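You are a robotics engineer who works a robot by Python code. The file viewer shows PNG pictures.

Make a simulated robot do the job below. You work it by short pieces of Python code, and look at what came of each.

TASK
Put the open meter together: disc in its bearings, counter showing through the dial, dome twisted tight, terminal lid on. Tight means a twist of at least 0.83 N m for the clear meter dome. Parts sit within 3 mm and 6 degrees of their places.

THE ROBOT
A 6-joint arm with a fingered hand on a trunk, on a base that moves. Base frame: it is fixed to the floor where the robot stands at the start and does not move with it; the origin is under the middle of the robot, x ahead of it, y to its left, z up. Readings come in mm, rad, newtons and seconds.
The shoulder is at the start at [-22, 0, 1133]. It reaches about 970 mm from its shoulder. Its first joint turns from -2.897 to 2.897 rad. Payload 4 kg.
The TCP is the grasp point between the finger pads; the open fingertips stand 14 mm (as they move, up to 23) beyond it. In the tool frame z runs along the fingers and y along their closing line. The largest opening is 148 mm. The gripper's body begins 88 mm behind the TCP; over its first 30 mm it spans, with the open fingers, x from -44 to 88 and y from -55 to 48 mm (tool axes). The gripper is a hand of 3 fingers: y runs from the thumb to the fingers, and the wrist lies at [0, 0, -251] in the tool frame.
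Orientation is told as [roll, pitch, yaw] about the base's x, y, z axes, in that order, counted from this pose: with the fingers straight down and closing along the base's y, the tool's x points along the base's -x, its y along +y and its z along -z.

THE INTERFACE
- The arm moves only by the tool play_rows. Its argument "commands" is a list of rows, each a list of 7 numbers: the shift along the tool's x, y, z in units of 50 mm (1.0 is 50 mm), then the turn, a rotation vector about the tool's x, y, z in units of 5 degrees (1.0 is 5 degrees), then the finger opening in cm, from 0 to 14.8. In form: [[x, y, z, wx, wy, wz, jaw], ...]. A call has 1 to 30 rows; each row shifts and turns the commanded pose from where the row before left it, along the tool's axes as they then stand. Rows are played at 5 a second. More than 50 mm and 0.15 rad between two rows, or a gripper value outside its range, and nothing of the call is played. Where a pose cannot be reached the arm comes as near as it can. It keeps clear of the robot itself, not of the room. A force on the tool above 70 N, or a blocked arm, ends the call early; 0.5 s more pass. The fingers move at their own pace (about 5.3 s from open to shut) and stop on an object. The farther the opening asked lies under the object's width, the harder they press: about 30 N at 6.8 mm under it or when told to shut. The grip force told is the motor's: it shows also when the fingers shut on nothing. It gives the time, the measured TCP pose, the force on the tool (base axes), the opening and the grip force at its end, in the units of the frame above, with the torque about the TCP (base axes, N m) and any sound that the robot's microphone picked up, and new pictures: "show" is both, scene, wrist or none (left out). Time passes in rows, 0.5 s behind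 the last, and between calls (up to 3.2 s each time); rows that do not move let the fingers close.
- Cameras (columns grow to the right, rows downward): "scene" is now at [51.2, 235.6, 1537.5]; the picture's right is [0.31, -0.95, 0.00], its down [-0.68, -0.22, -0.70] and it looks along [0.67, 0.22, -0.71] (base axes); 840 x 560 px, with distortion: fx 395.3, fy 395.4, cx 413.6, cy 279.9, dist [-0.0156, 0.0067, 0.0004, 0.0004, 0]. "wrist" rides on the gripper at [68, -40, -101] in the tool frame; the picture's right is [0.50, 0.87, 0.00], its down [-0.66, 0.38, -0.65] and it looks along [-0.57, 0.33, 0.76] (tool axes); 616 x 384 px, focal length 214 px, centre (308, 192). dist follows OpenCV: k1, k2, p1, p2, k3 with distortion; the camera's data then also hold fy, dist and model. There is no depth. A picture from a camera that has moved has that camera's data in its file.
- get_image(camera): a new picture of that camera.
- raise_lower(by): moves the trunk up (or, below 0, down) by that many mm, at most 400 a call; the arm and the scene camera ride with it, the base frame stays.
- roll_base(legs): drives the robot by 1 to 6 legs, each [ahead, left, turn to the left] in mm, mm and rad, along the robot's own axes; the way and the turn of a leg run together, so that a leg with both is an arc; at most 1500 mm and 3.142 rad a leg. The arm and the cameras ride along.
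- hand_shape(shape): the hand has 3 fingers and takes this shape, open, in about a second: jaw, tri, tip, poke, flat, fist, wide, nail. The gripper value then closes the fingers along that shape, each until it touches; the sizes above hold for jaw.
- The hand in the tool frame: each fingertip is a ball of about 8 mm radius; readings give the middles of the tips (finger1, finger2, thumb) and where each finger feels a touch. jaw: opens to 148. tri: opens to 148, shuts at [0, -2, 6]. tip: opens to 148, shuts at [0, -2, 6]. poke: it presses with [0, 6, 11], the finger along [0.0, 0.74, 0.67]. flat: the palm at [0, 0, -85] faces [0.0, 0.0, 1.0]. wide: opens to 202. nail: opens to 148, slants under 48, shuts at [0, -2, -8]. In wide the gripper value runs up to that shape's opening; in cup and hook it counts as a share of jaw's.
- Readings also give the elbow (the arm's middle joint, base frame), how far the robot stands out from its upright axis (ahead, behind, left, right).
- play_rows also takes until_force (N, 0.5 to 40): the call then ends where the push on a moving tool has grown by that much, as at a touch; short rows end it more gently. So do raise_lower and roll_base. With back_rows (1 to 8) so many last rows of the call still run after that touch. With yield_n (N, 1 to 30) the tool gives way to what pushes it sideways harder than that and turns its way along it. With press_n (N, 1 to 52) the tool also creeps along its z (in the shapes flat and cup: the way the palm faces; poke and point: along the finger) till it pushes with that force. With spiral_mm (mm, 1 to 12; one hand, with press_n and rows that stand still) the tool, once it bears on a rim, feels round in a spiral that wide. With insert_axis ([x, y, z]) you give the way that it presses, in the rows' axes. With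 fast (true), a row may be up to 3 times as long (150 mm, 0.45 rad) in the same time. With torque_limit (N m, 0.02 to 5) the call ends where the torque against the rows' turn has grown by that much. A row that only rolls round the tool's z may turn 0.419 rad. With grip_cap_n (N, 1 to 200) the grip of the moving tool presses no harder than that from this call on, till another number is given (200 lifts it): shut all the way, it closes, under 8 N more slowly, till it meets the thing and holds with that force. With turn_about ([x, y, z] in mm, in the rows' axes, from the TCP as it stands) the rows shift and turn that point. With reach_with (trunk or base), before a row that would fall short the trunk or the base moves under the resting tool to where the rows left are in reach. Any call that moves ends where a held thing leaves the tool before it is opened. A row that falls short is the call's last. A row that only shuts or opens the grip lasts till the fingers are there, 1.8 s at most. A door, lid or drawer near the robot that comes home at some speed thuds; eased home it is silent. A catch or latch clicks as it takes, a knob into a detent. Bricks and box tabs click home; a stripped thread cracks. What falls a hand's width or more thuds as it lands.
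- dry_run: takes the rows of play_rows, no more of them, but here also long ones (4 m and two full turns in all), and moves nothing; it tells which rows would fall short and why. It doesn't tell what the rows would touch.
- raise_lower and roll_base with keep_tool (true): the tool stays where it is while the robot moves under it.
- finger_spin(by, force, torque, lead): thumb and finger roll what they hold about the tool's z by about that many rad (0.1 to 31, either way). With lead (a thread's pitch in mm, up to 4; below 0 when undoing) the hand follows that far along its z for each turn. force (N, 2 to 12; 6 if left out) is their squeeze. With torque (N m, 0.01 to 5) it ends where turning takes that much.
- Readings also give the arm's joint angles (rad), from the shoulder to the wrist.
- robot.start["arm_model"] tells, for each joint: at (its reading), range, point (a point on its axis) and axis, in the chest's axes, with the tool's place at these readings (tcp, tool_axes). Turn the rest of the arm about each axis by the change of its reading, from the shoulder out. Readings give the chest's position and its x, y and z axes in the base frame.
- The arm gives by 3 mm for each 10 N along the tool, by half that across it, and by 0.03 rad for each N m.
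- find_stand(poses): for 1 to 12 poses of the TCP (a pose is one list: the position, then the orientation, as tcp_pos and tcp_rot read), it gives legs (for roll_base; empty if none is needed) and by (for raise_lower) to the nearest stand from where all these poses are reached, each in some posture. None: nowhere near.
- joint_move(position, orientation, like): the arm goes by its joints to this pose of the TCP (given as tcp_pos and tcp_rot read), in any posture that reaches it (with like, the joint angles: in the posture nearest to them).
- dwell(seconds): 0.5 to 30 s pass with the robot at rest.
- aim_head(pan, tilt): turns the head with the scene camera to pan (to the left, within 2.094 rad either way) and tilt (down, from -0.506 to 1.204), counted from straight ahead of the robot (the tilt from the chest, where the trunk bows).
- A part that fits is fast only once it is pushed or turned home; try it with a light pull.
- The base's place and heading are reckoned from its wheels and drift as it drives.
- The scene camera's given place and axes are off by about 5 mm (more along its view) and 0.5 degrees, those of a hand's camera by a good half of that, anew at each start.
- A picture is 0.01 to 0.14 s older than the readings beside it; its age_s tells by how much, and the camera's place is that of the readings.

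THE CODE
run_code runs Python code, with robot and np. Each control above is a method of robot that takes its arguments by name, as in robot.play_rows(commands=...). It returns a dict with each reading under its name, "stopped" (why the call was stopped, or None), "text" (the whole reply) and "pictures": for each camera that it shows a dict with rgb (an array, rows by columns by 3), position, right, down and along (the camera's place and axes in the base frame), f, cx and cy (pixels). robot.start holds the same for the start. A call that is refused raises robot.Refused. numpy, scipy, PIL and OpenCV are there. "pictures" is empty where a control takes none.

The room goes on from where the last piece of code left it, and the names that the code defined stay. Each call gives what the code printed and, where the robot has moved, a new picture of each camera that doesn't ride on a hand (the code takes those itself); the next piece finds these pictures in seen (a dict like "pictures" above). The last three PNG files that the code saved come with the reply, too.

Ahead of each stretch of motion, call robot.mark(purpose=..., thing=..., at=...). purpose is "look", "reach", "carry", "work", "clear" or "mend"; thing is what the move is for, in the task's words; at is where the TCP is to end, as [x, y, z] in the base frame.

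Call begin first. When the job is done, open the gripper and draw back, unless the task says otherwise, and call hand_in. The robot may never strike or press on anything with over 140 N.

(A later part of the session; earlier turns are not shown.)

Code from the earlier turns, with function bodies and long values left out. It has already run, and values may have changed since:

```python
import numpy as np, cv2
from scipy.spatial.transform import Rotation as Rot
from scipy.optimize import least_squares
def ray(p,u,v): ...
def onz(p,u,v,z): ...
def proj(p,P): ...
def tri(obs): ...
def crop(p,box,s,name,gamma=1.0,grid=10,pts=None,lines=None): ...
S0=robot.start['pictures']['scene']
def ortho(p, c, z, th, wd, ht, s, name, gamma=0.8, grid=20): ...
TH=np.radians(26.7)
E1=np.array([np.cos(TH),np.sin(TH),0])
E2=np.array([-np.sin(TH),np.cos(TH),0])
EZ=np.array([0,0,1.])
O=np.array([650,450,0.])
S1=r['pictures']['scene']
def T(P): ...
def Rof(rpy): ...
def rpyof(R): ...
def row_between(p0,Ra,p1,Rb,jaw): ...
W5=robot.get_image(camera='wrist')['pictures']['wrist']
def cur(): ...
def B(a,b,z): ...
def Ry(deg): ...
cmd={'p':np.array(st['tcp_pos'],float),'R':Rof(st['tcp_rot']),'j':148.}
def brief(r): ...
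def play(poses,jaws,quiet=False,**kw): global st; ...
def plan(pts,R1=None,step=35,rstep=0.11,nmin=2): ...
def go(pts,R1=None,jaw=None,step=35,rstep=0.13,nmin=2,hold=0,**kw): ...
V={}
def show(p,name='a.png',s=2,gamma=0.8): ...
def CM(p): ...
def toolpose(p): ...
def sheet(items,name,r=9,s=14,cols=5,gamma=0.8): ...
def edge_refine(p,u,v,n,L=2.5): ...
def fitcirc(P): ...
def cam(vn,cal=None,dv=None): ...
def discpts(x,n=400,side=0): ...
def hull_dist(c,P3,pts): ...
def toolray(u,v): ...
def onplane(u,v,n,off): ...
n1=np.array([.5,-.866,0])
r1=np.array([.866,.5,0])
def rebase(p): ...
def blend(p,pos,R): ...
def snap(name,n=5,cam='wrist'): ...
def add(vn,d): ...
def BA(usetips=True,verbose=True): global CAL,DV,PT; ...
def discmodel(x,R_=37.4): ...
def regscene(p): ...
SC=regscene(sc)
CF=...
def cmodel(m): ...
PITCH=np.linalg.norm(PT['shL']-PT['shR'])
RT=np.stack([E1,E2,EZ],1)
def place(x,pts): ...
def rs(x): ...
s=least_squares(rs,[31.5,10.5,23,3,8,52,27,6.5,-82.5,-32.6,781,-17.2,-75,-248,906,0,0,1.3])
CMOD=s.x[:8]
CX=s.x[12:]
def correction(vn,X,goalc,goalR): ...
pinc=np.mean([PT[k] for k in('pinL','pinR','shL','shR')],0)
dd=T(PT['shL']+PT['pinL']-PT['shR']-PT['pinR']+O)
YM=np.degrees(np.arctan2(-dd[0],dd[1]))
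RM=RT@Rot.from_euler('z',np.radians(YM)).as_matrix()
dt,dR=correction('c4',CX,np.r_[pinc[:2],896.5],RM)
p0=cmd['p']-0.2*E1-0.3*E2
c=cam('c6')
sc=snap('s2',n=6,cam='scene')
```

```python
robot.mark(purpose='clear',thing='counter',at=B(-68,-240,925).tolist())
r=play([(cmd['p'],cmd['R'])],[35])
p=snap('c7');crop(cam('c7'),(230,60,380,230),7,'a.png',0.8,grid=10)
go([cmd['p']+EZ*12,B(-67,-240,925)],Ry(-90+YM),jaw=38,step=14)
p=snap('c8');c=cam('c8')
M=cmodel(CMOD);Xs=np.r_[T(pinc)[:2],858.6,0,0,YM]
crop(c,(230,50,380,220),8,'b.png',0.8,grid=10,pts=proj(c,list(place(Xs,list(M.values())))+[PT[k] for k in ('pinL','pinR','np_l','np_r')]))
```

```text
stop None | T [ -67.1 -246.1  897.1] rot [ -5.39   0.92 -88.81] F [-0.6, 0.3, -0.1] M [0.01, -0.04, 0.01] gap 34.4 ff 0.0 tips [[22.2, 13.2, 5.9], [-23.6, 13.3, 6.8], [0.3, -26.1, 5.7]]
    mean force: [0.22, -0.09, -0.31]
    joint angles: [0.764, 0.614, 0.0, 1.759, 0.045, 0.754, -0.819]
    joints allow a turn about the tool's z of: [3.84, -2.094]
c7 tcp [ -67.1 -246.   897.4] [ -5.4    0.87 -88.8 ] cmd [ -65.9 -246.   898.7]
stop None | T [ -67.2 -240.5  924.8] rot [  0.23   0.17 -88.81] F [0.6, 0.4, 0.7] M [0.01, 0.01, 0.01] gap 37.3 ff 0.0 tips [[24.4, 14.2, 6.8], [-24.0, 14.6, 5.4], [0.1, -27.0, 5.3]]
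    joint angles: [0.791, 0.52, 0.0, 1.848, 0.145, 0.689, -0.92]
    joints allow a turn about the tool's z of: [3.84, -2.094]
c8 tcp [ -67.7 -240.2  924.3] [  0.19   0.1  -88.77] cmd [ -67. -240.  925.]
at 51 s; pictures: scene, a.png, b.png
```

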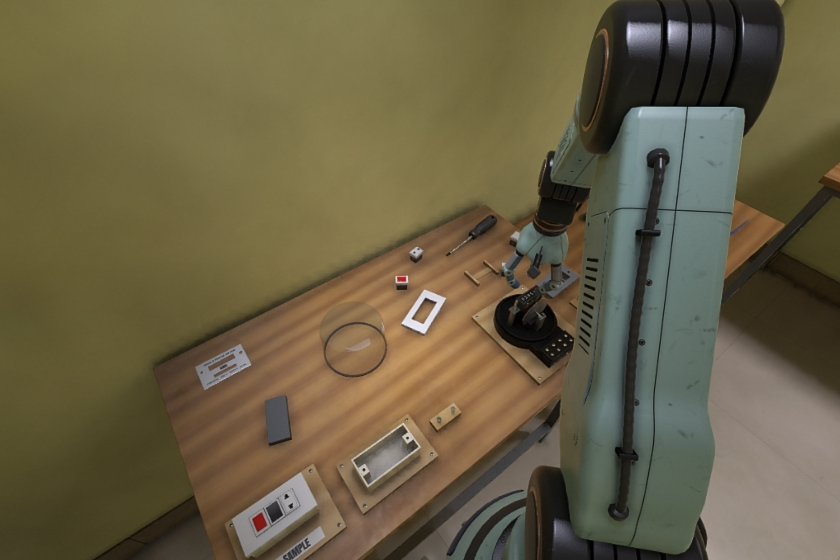

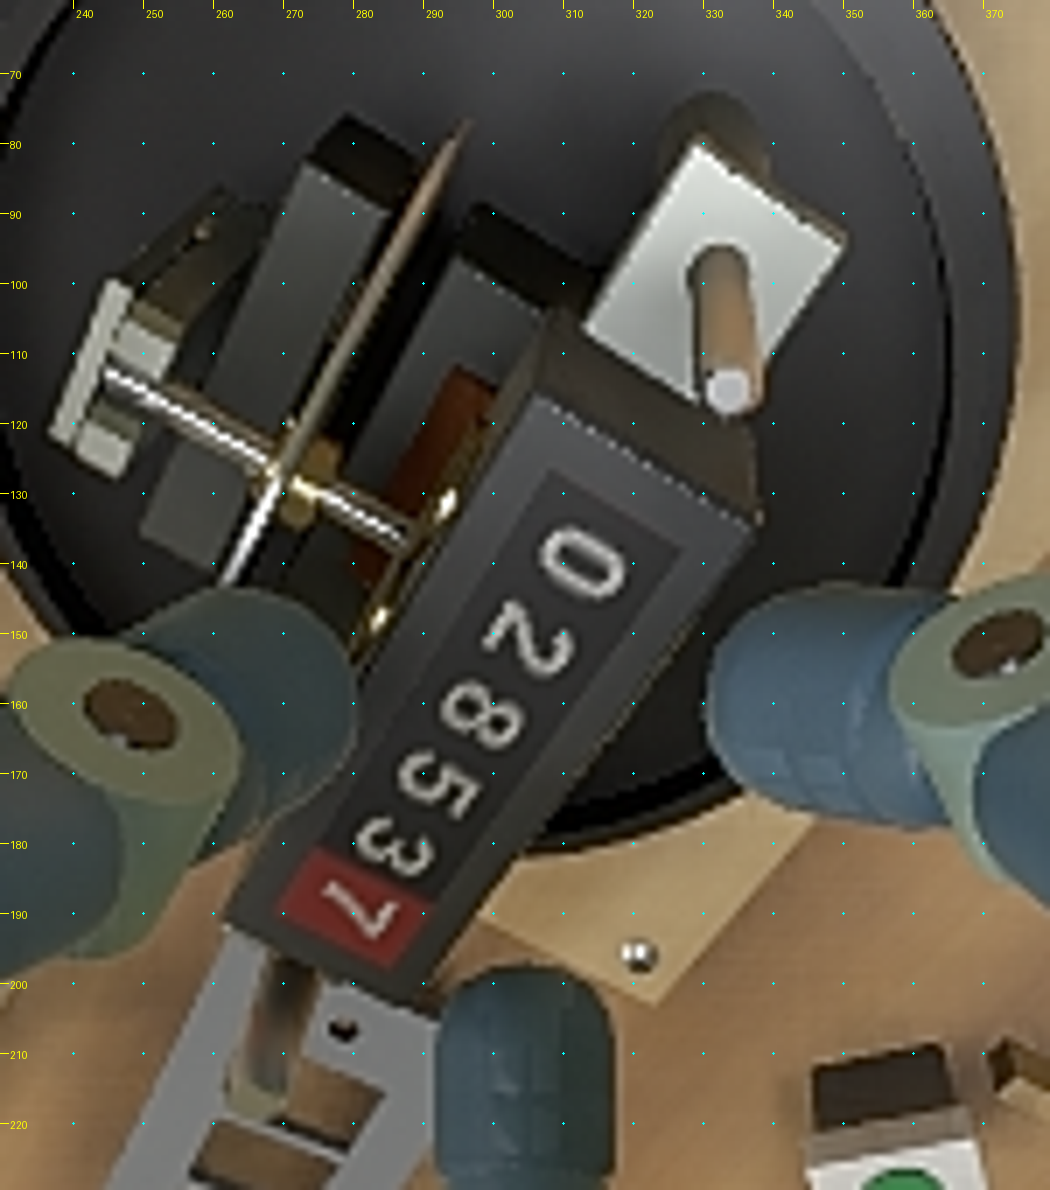

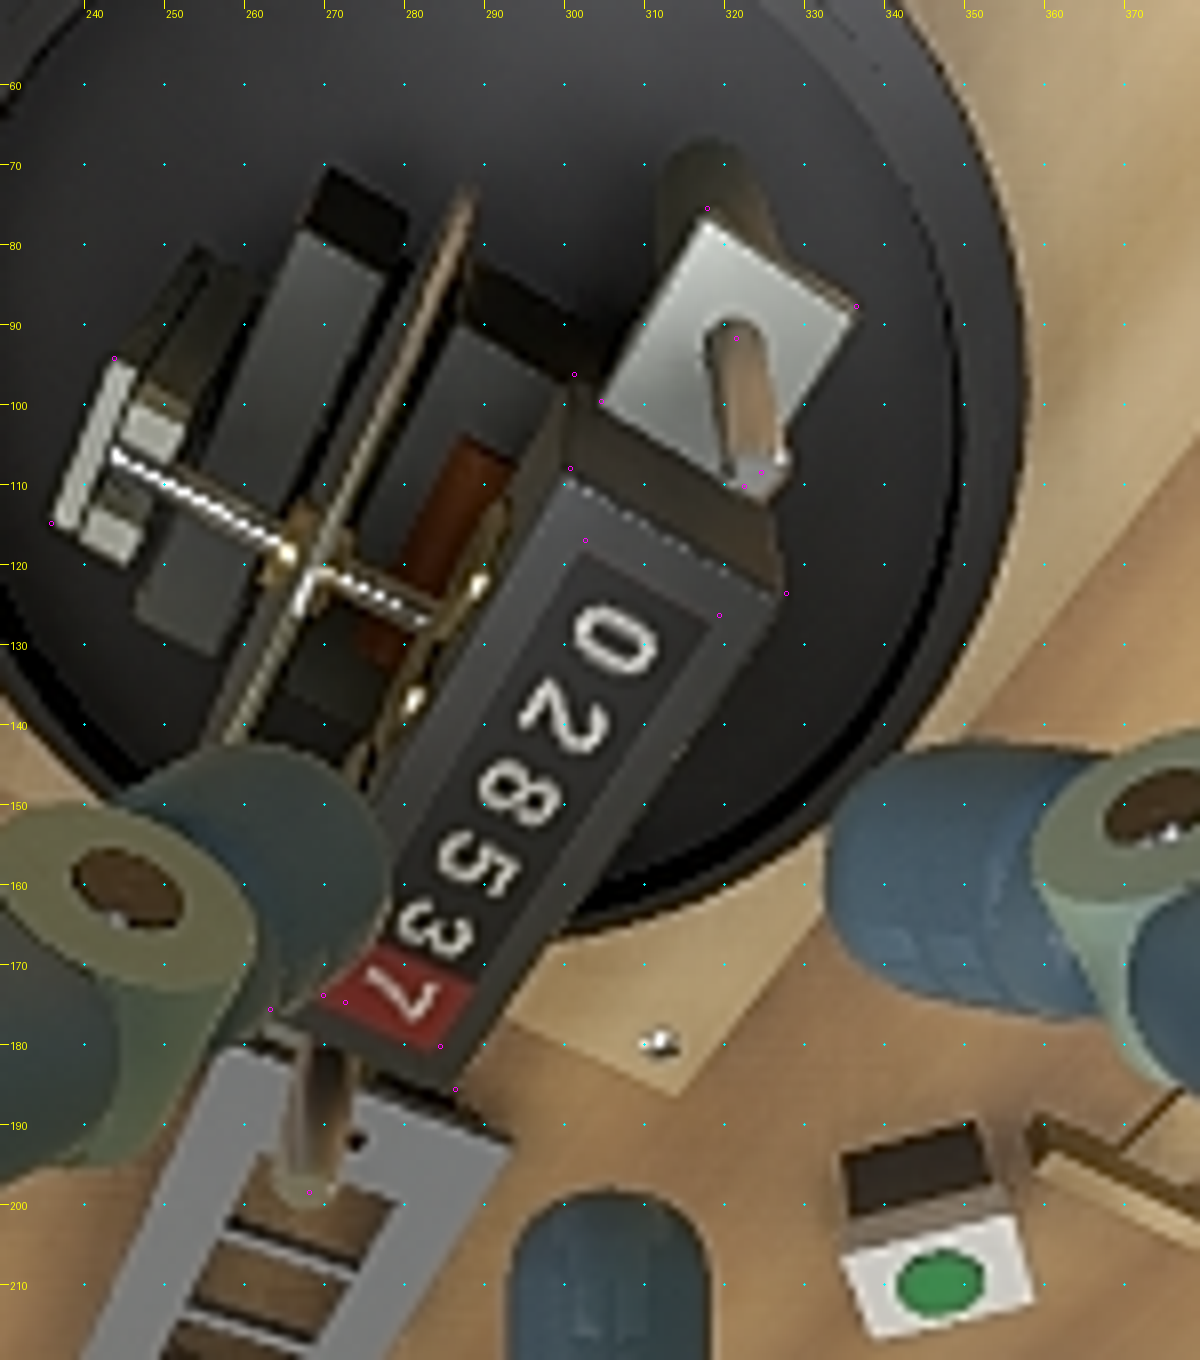

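```python
sc=snap('s3',n=10,cam='scene');SC=dict(SC,rgb=sc['rgb'])
ZT=780
dial0=onz(SC,223.5,367,782);print(T(dial0))
robot.mark(purpose='reach',thing='dial',at=(dial0+EZ*5).tolist())
st=robot.hand_shape(shape='nail');brief(st)
p=snap('n0');show(p)
ortho(SC,dial0,782,TH,160,120,7,'b.png',grid=10)
crop(W5,(350,192,405,238),20,'c.png',0.9,grid=5)
```

```text
[199.9 352.3 782. ]
stop None | T [ -67.4 -240.4  924.7] rot [  0.23   0.17 -88.81] F [0.9, -0.2, 0.4] M [0.01, 0.02, 0.01] gap 140.7 ff 0.0 tips [[70.1, 41.4, 6.0], [-69.9, 40.5, 6.7], [-0.6, -80.9, 6.1]]
    joint angles: [0.791, 0.52, 0.0, 1.847, 0.145, 0.691, -0.92]
n0 tcp [ -67.9 -240.1  924.2] [  0.18   0.12 -88.77] cmd [ -67. -240.  925.]
at 52 s; pictures: scene, a.png, b.png, c.png
```

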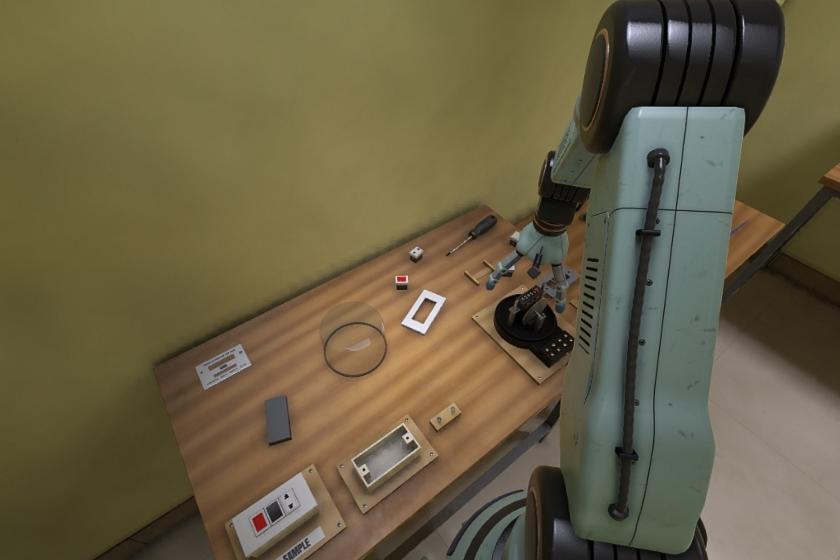

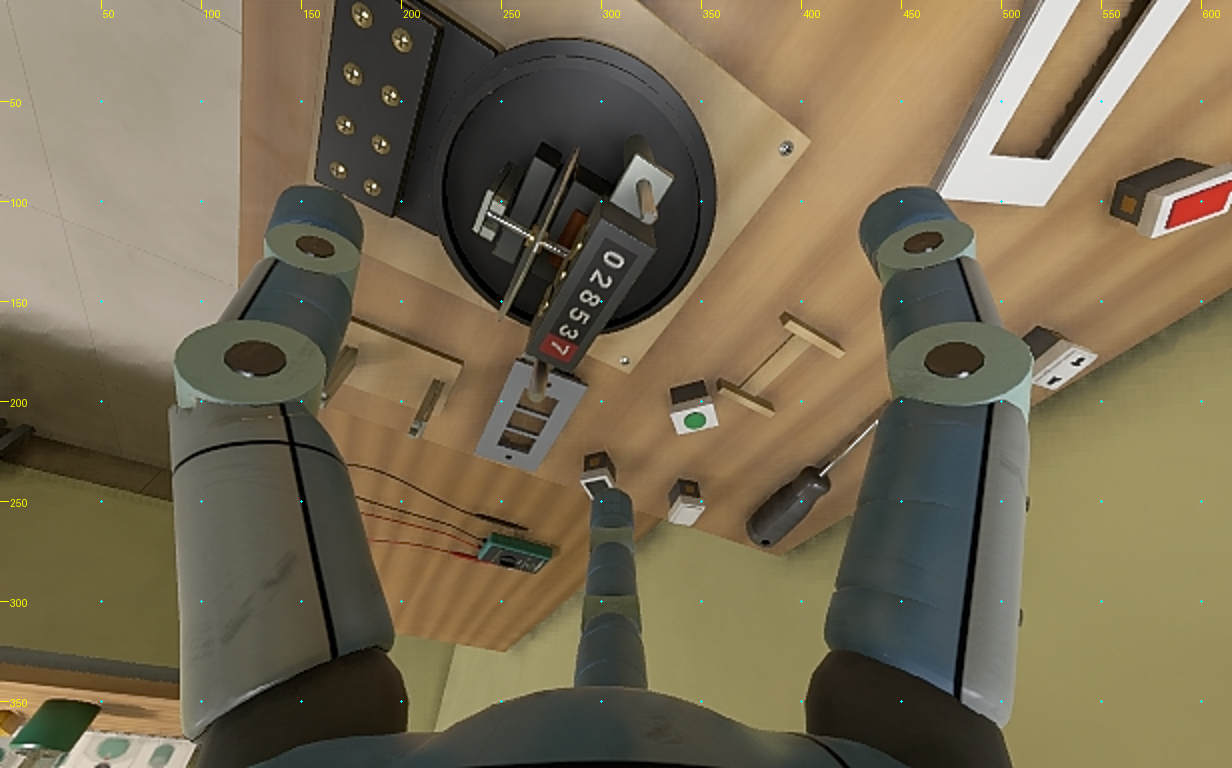

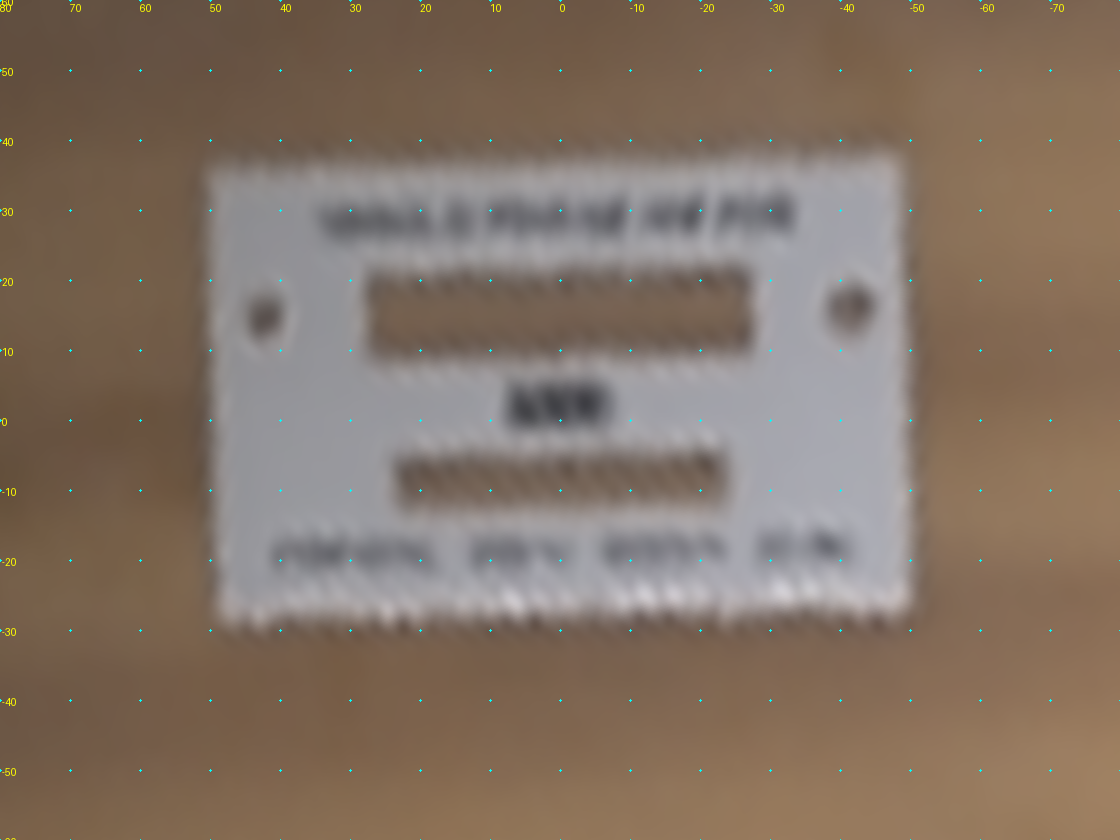

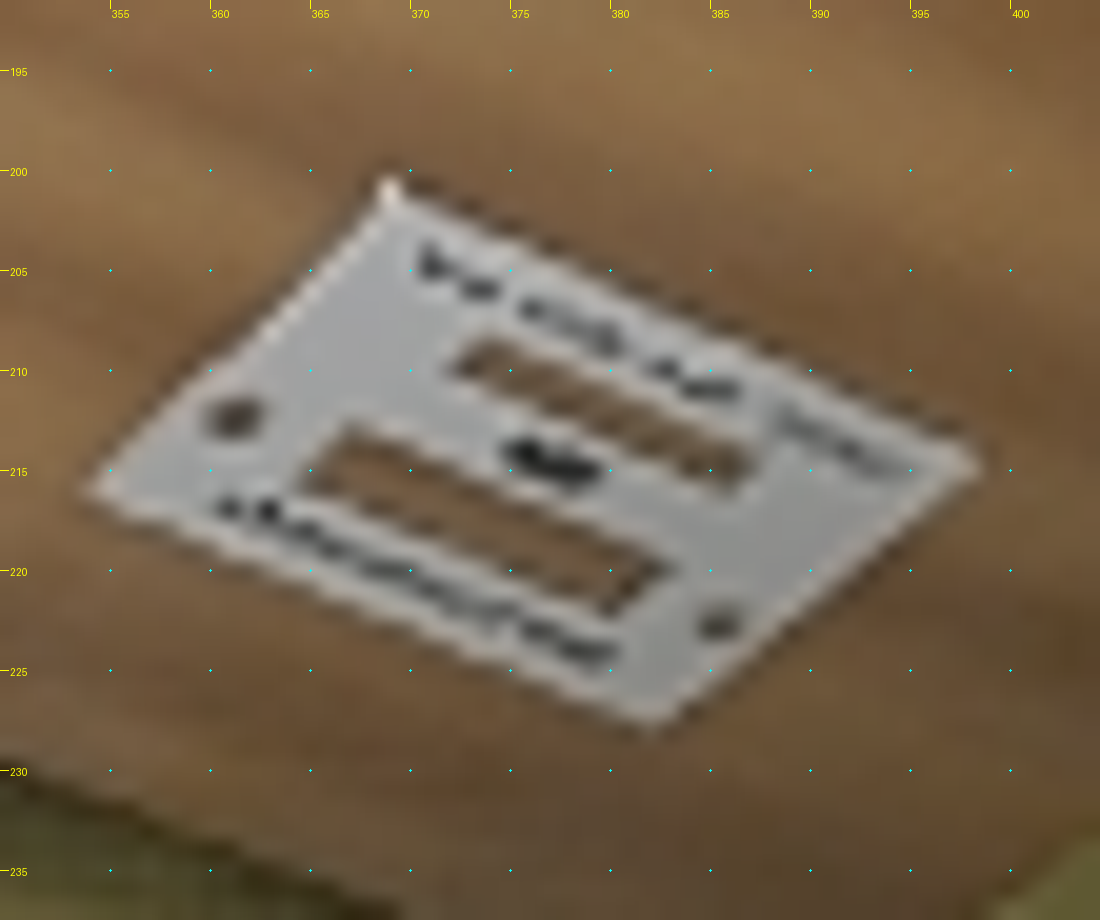

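```python
robot.mark(purpose='reach',thing='dial',at=B(215.5,353,794).tolist())
go([B(30,-20,940),B(150,230,925),B(205,335,875),B(215.5,353,825)],Ry(-90+YM),jaw=100,step=36)
p=snap('p1');c=cam('p1');show(c)
sc=snap('s4',n=6,cam='scene');crop(sc,(150,270,300,410),8,'b.png',0.7)
```

```text
stop None | T [215.9 352.1 823.3] rot [  0.17   0.17 -88.81] F [0.0, 0.1, 0.0] M [0.0, 0.02, -0.01] gap 99.4 ff 0.0 tips [[50.7, 29.0, 5.9], [-49.5, 28.7, 5.7], [-0.4, -58.2, 6.0]]
    joint angles: [-0.367, 1.115, 0.0, 0.885, -0.051, 1.025, 0.37]
    joints allow a turn about the tool's z of: [2.618, -3.316]
p1 tcp [215.7 351.8 823.9] [  0.16   0.1  -88.76] cmd [215.5 353.  825. ]
at 58 s; pictures: scene, a.png, b.png
```

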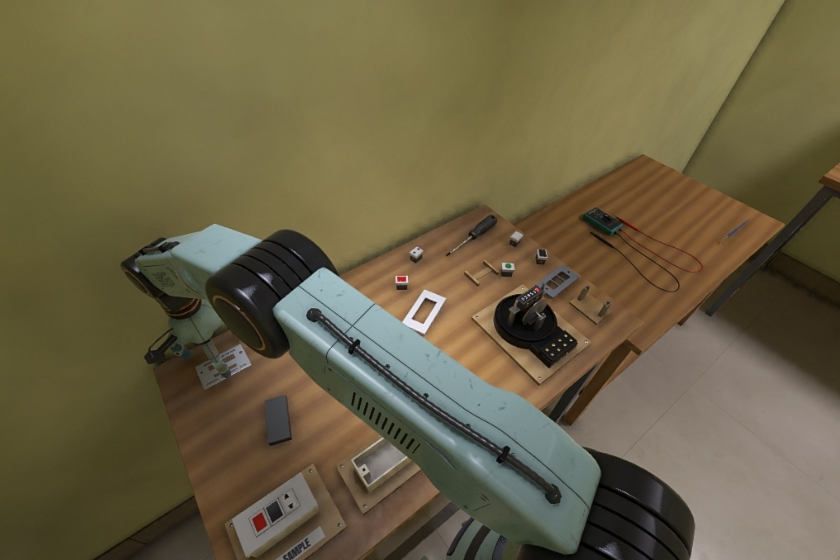

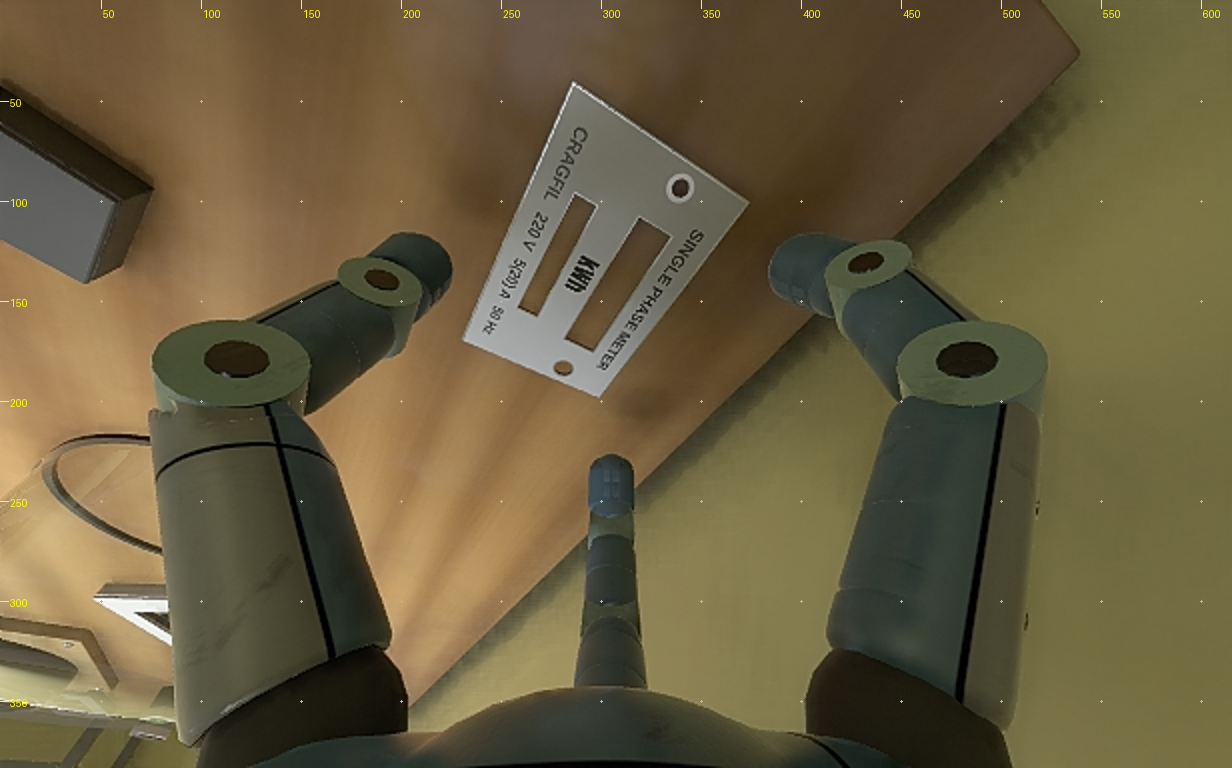

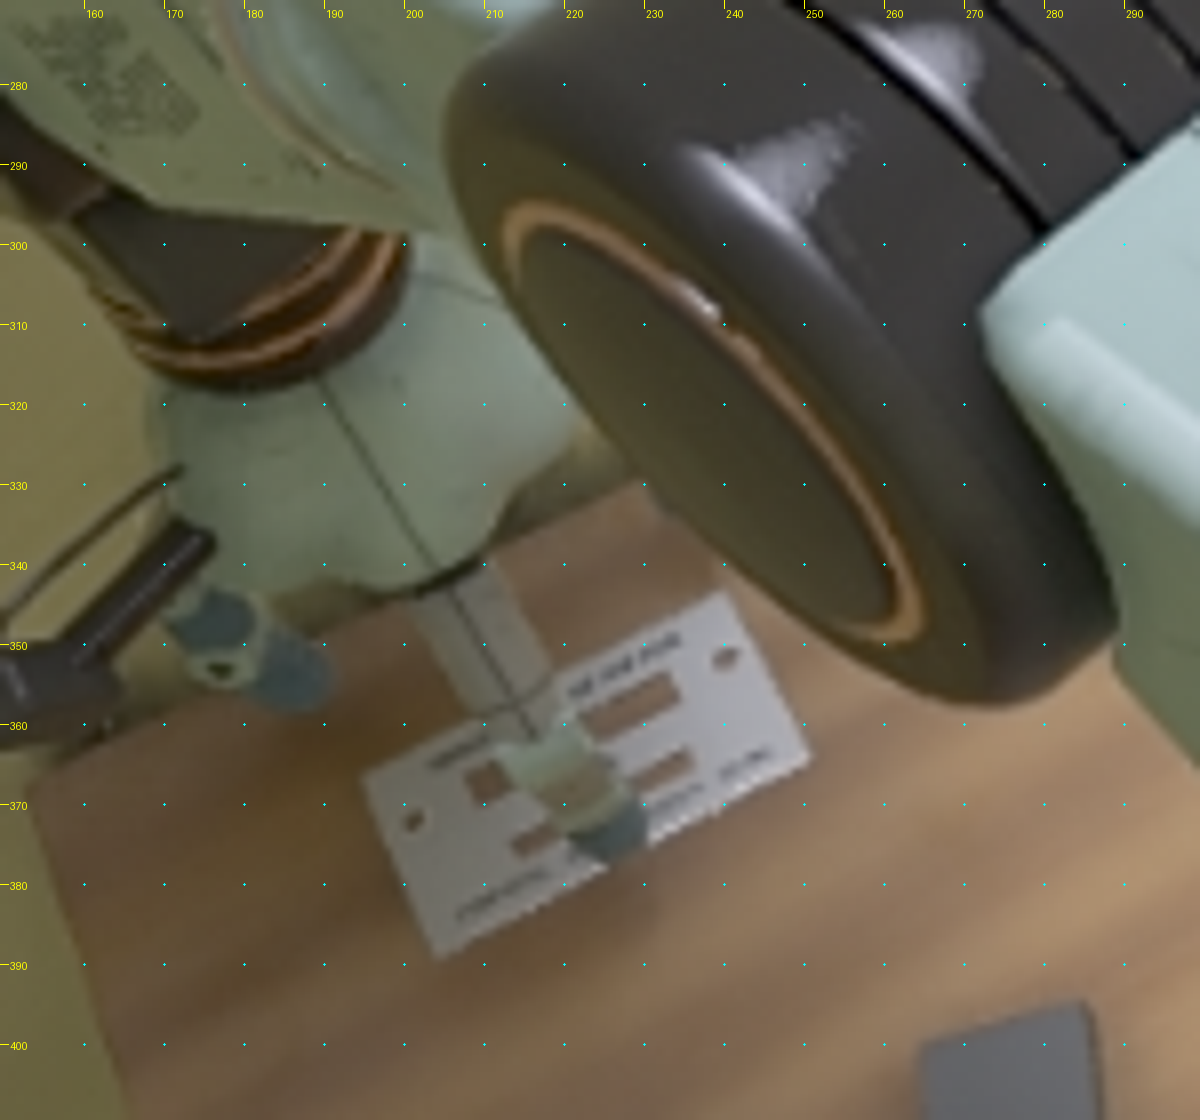

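```python
crop(c,(222,32,382,205),8,'a.png',0.8,grid=10)
crop(c,(280,215,332,275),16,'b.png',0.6,grid=10)
crop(c,(0,30,100,150),9,'c.png',0.6,grid=10)
```

```text
at 58 s; pictures: a.png, b.png, c.png
```

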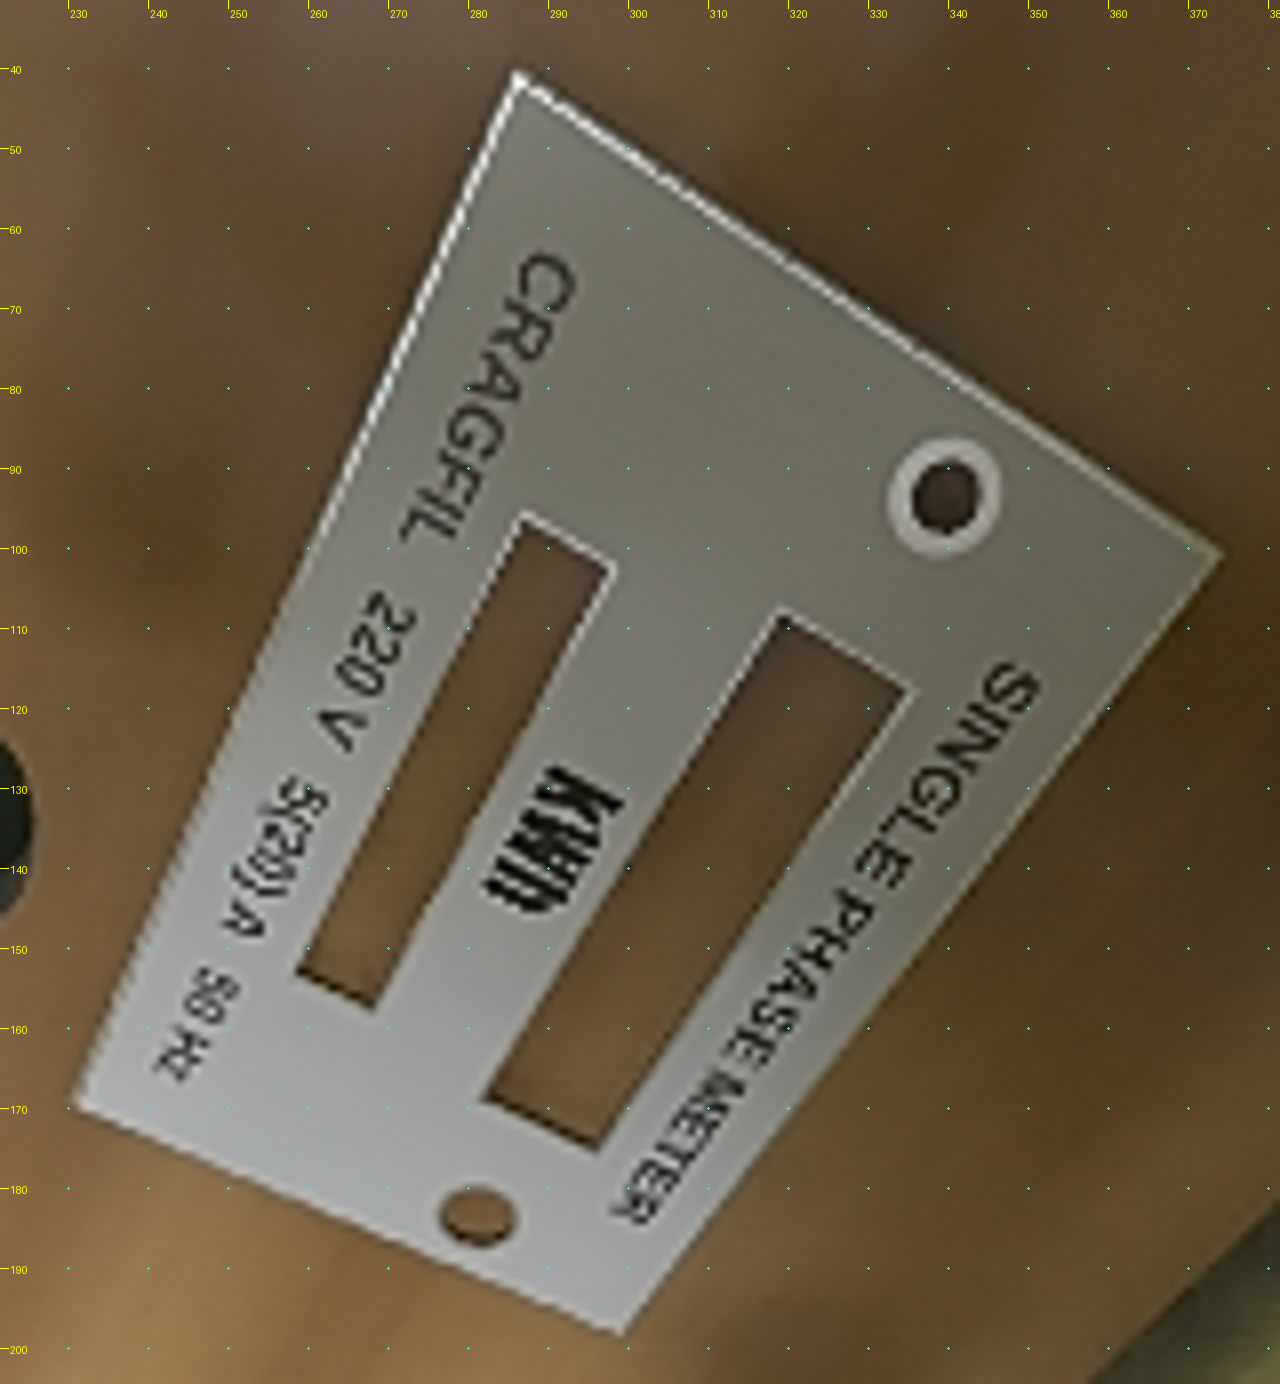

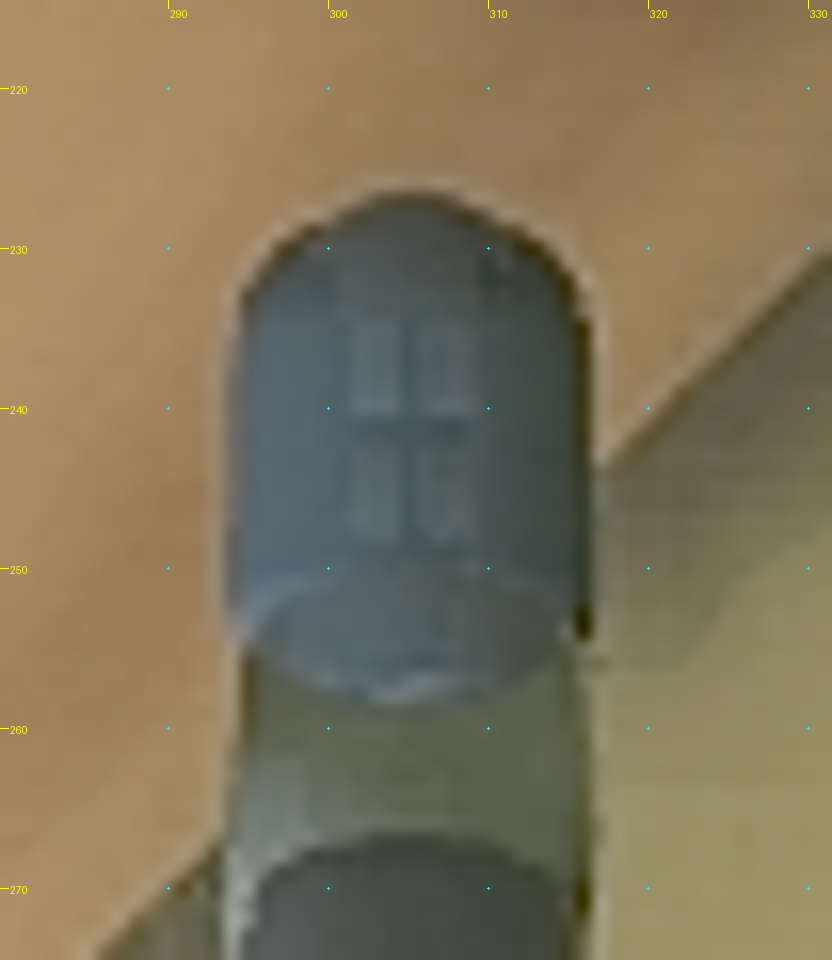

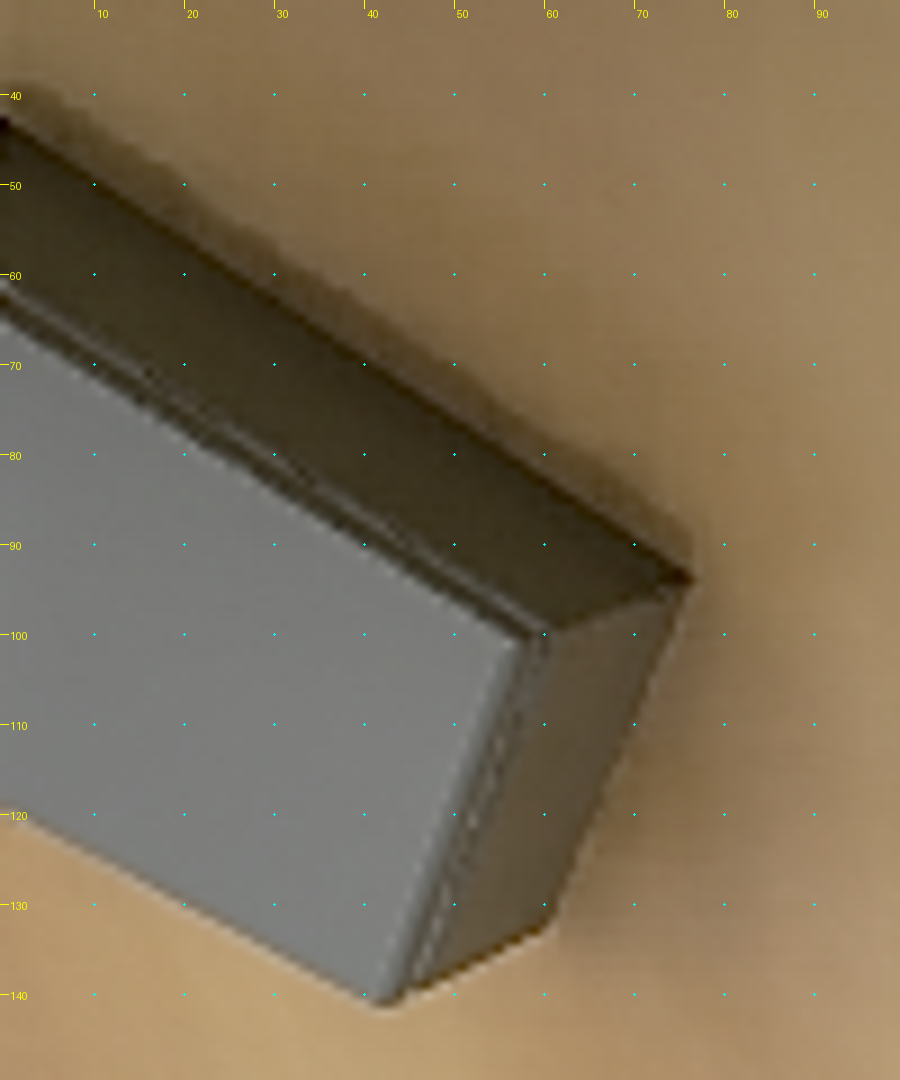

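```python
DF={'p1':{'nl':(286,40.3),'fl':(374.6,100.6),'fr':(299,198.4),'nr':(230.6,169.7),'hL':(339.7,93.5),'hR':(281.2,183.6),'wnl':(319.3,107.8),'wfl':(335.4,117.7),'wfr':(296.2,175.7),'wnr':(281.4,168.9),'snl':(287,95.7),'sfl':(298.3,102.5),'sfr':(268.1,157.9),'snr':(258.3,152.9)}}
for z in (780,782,784):
    Q={k:T(onz(c,*uv,z)) for k,uv in DF['p1'].items()}
    print(z,'pitch',np.linalg.norm(Q['hL']-Q['hR']).round(2),'ctr',np.mean([Q[k] for k in('nl','fl','fr','nr')],0))
Q={k:onz(c,*uv,781.5) for k,uv in DF['p1'].items()};hc=(Q['hL']+Q['hR'])/2;print(T(hc))
for k in Q: print(k,(RM.T@(Q[k]-hc)).round(1)[:2],'tool',(c['R'].T@(Q[k]-c['tcp'])).round(1))
for k,uv in {'hL':(385.3,222.8),'hR':(361.2,212.3)}.items(): Qq,e=tri([(cam('W5'),*uv),(c,*DF['p1'][k])]);print(k,T(Qq),e)
for nm,a,b,c_,d_ in [('nail open',(156.8,122.5),(127,179),(461.3,120),(477,179.5)),('nail 100',(190.3,138.8),(117.5,178.5),(432.3,130),(483,178.5))]:
    A=onplane(*a,[1,0,0],9.5);Bq=onplane(*b,[1,0,0],10.5);Cq=onplane(*c_,n1,9.5);Dq=onplane(*d_,n1,10.5)
    print(nm,'thumb dip r,z',(-A[1]).round(1),A[2].round(1),'pip',(-Bq[1]).round(1),Bq[2].round(1),'| f1 dip',(Cq@r1).round(1),Cq[2].round(1),'pip',(Dq@r1).round(1),Dq[2].round(1))
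```

```text
780 pitch 84.61 ctr [205.45 353.5  780.  ]
782 pitch 83.52 ctr [205.025 354.475 782.   ]
784 pitch 82.32 ctr [204.6 355.4 784. ]
[215.  354.3 781.5]
nl [-41.1  49.6] tool [ 51.9 -41.9  42.4]
fl [22.1 49.6] tool [52.1 21.3 42.6]
fr [ 21.1 -49.4] tool [-46.9  20.4  42.4]
nr [-41.5 -49.2] tool [-46.8 -42.2  42.2]
hL [ 0.2 41.9] tool [44.3 -0.6 42.5]
hR [ -0.2 -41.9] tool [-39.5  -0.8  42.4]
wnl [-6.2 28. ] tool [30.4 -6.9 42.5]
wfl [ 6.8 27.8] tool [30.3  6.  42.5]
wfr [  6.9 -28.2] tool [-25.8   6.2  42.4]
wnr [ -6.6 -28.2] tool [-25.7  -7.3  42.4]
snl [-27.8  24.2] tool [ 26.6 -28.5  42.4]
sfl [-19.6  24.1] tool [ 26.5 -20.4  42.4]
sfr [-19.9 -24. ] tool [-21.6 -20.6  42.4]
snr [-28.1 -23.6] tool [-21.2 -28.7  42.3]
hL [214.2 396.2 781.2] [0.1, 0.1]
hR [215.5 312.4 781.2] [0.4, 0.4]
nail open thumb dip r,z 73.2 -16.7 pip 65.4 -49.4 | f1 dip 76.7 -17.4 pip 65.2 -49.2
nail 100 thumb dip r,z 60.1 -17.6 pip 67.2 -50.4 | f1 dip 66.6 -15.6 pip 66.5 -49.6
at 58 s; pictures: none, as the robot has not moved
```

```python
its=[]
for vn in ('W5','m1','c1','n0','p1'):
    q=cam(vn)
    for i in range(3):
        u,v=proj(q,q['tcp']+q['R']@V[vn]['tips'][i])[0];its.append((vn+' %d'%i,q,u,v))
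its=its[0::3]+its[1::3]+its[2::3]
sheet(its,'a.png',r=24,s=6,cols=5,gamma=0.6)
crop(S1,(295,90,415,210),10,'b.png',0.6)
crop(S0,(665,320,785,470),9,'c.png',0.6)
```

```text
at 58 s; pictures: a.png, b.png, c.png
```

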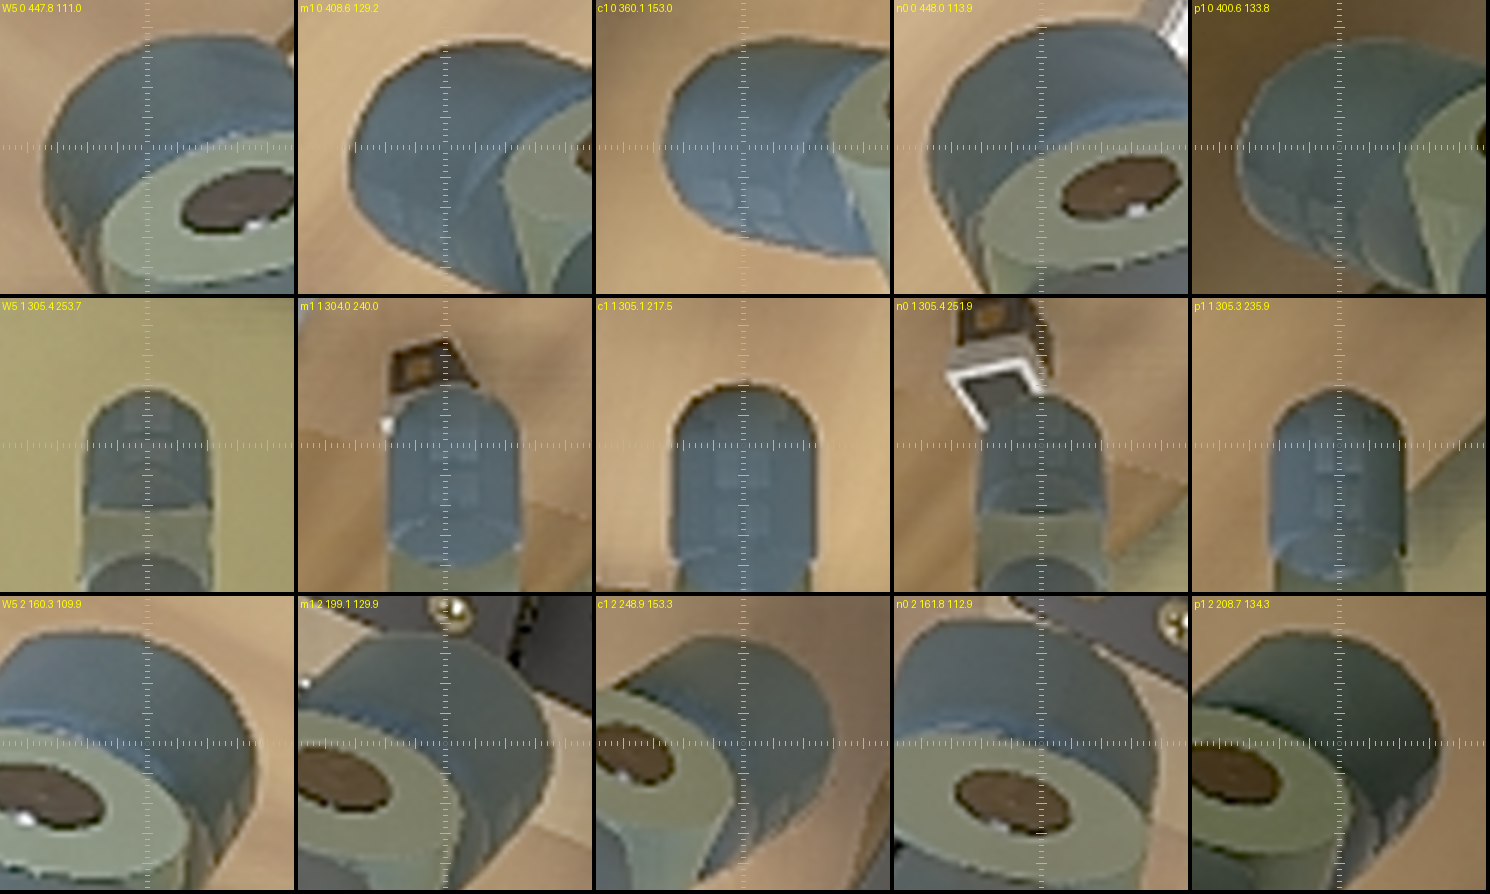

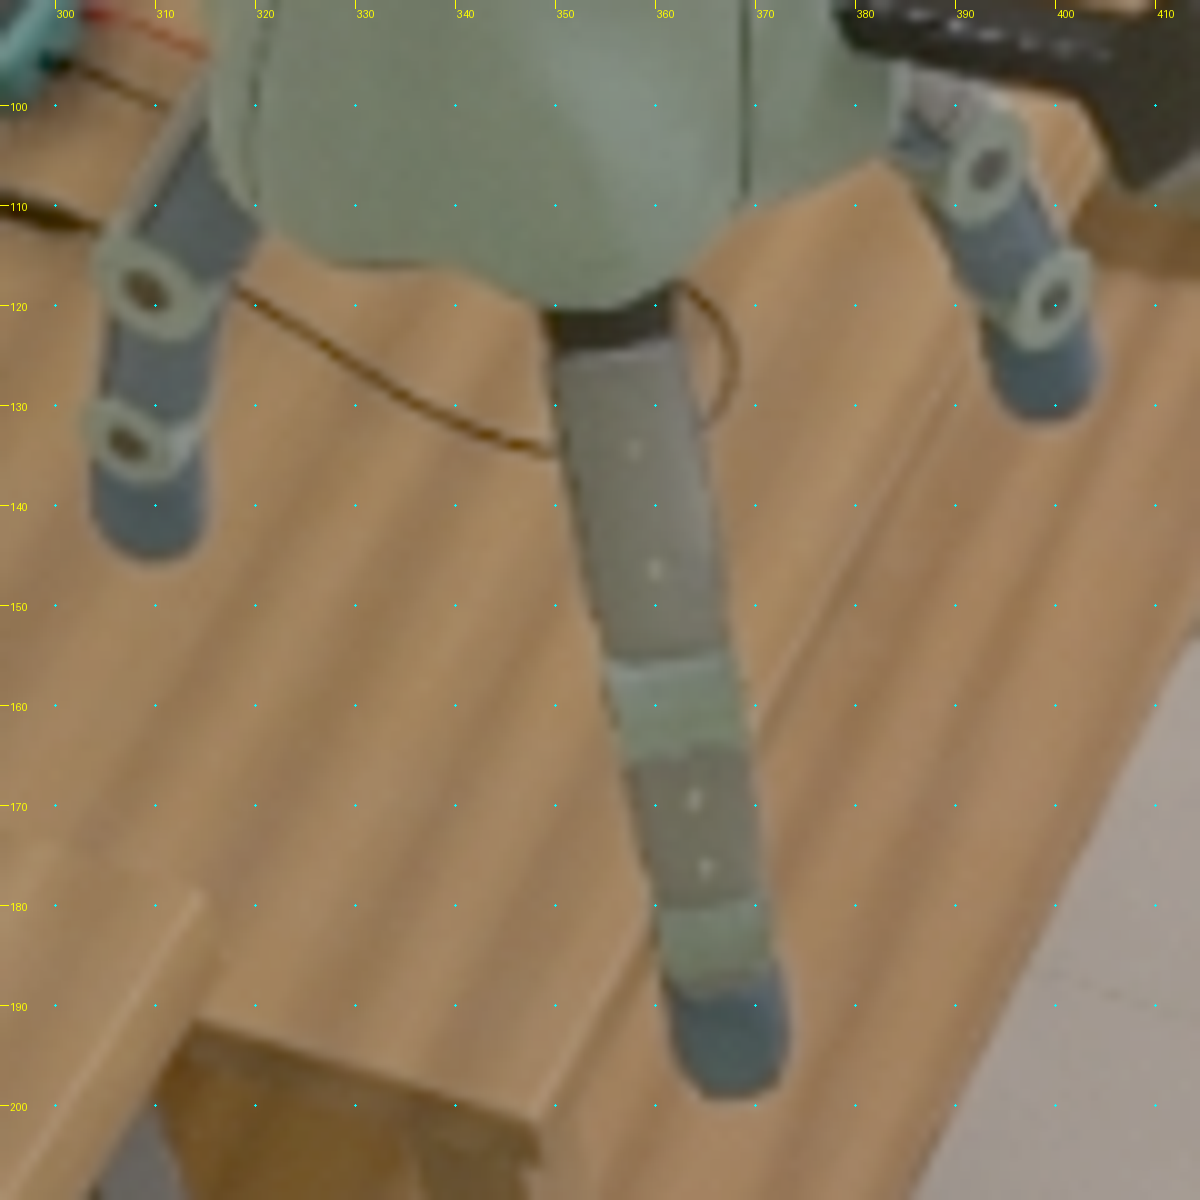

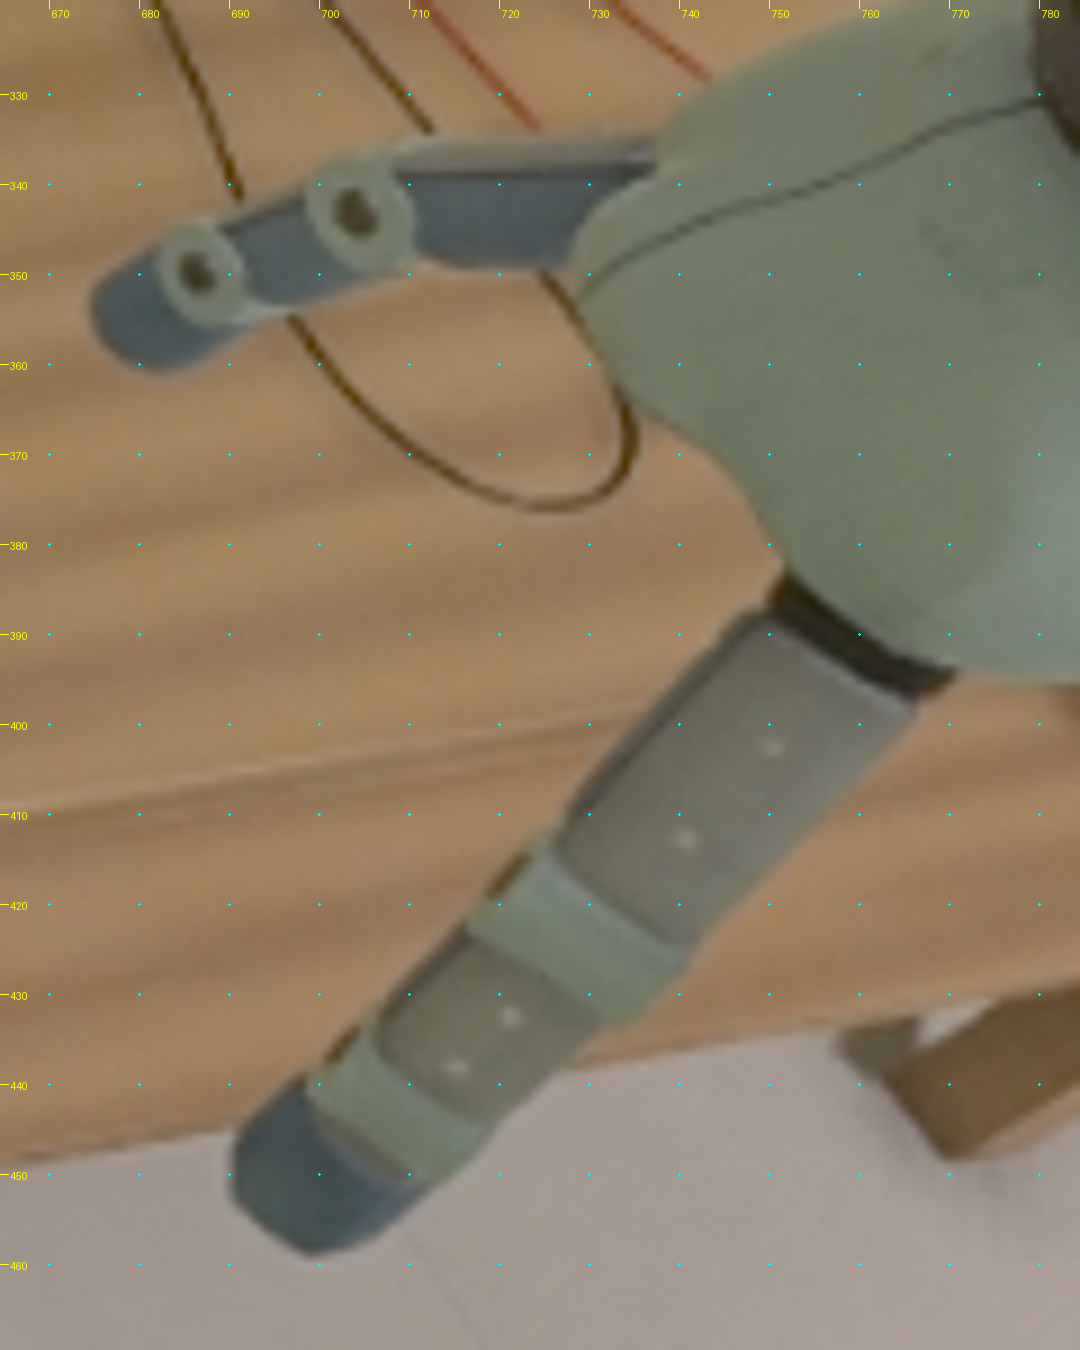

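```python
robot.mark(purpose='reach',thing='dial',at=B(217.5,353.5,793).tolist())
p0=cmd['p']+E1*1.8+E2*2.0
r=play([(p0-EZ*z,cmd['R']) for z in (5,11,17,22,25.5,28,30,31.5,33,34.5,36,37.5)],[90]*12,until_force=3)
p=snap('p2');c=cam('p2')
crop(c,(190,40,430,270),5,'a.png',0.7,grid=10)
```

```text
stop stopped in row 11: the force on the tool changed by as much as was asked; the commanded pose now lies on the row's line, as far along as the tool got | T [218.6 354.5 794.9] rot [  0.23   0.17 -88.81] F [-0.1, -1.0, 1.1] M [0.0, -0.04, -0.01] gap 90.0 ff 0.2 tips [[45.2, 26.2, 5.0], [-45.7, 25.3, 6.1], [1.1, -52.8, 5.7]]
    touch: [-, [-48.1, 25.9, 14.2], -]
    joint angles: [-0.367, 1.183, 0.0, 0.829, -0.052, 1.009, 0.372]
    joints allow a turn about the tool's z of: [2.618, -3.316]
    stopped in row 11: the force on the tool changed by as much as was asked; the commanded pose now lies on the row's line, as far along as the tool got
p2 tcp [218.2 354.5 795.1] [  0.2    0.11 -88.75] cmd [218.6 354.5 794.9]
at 61 s; pictures: scene, a.png
```

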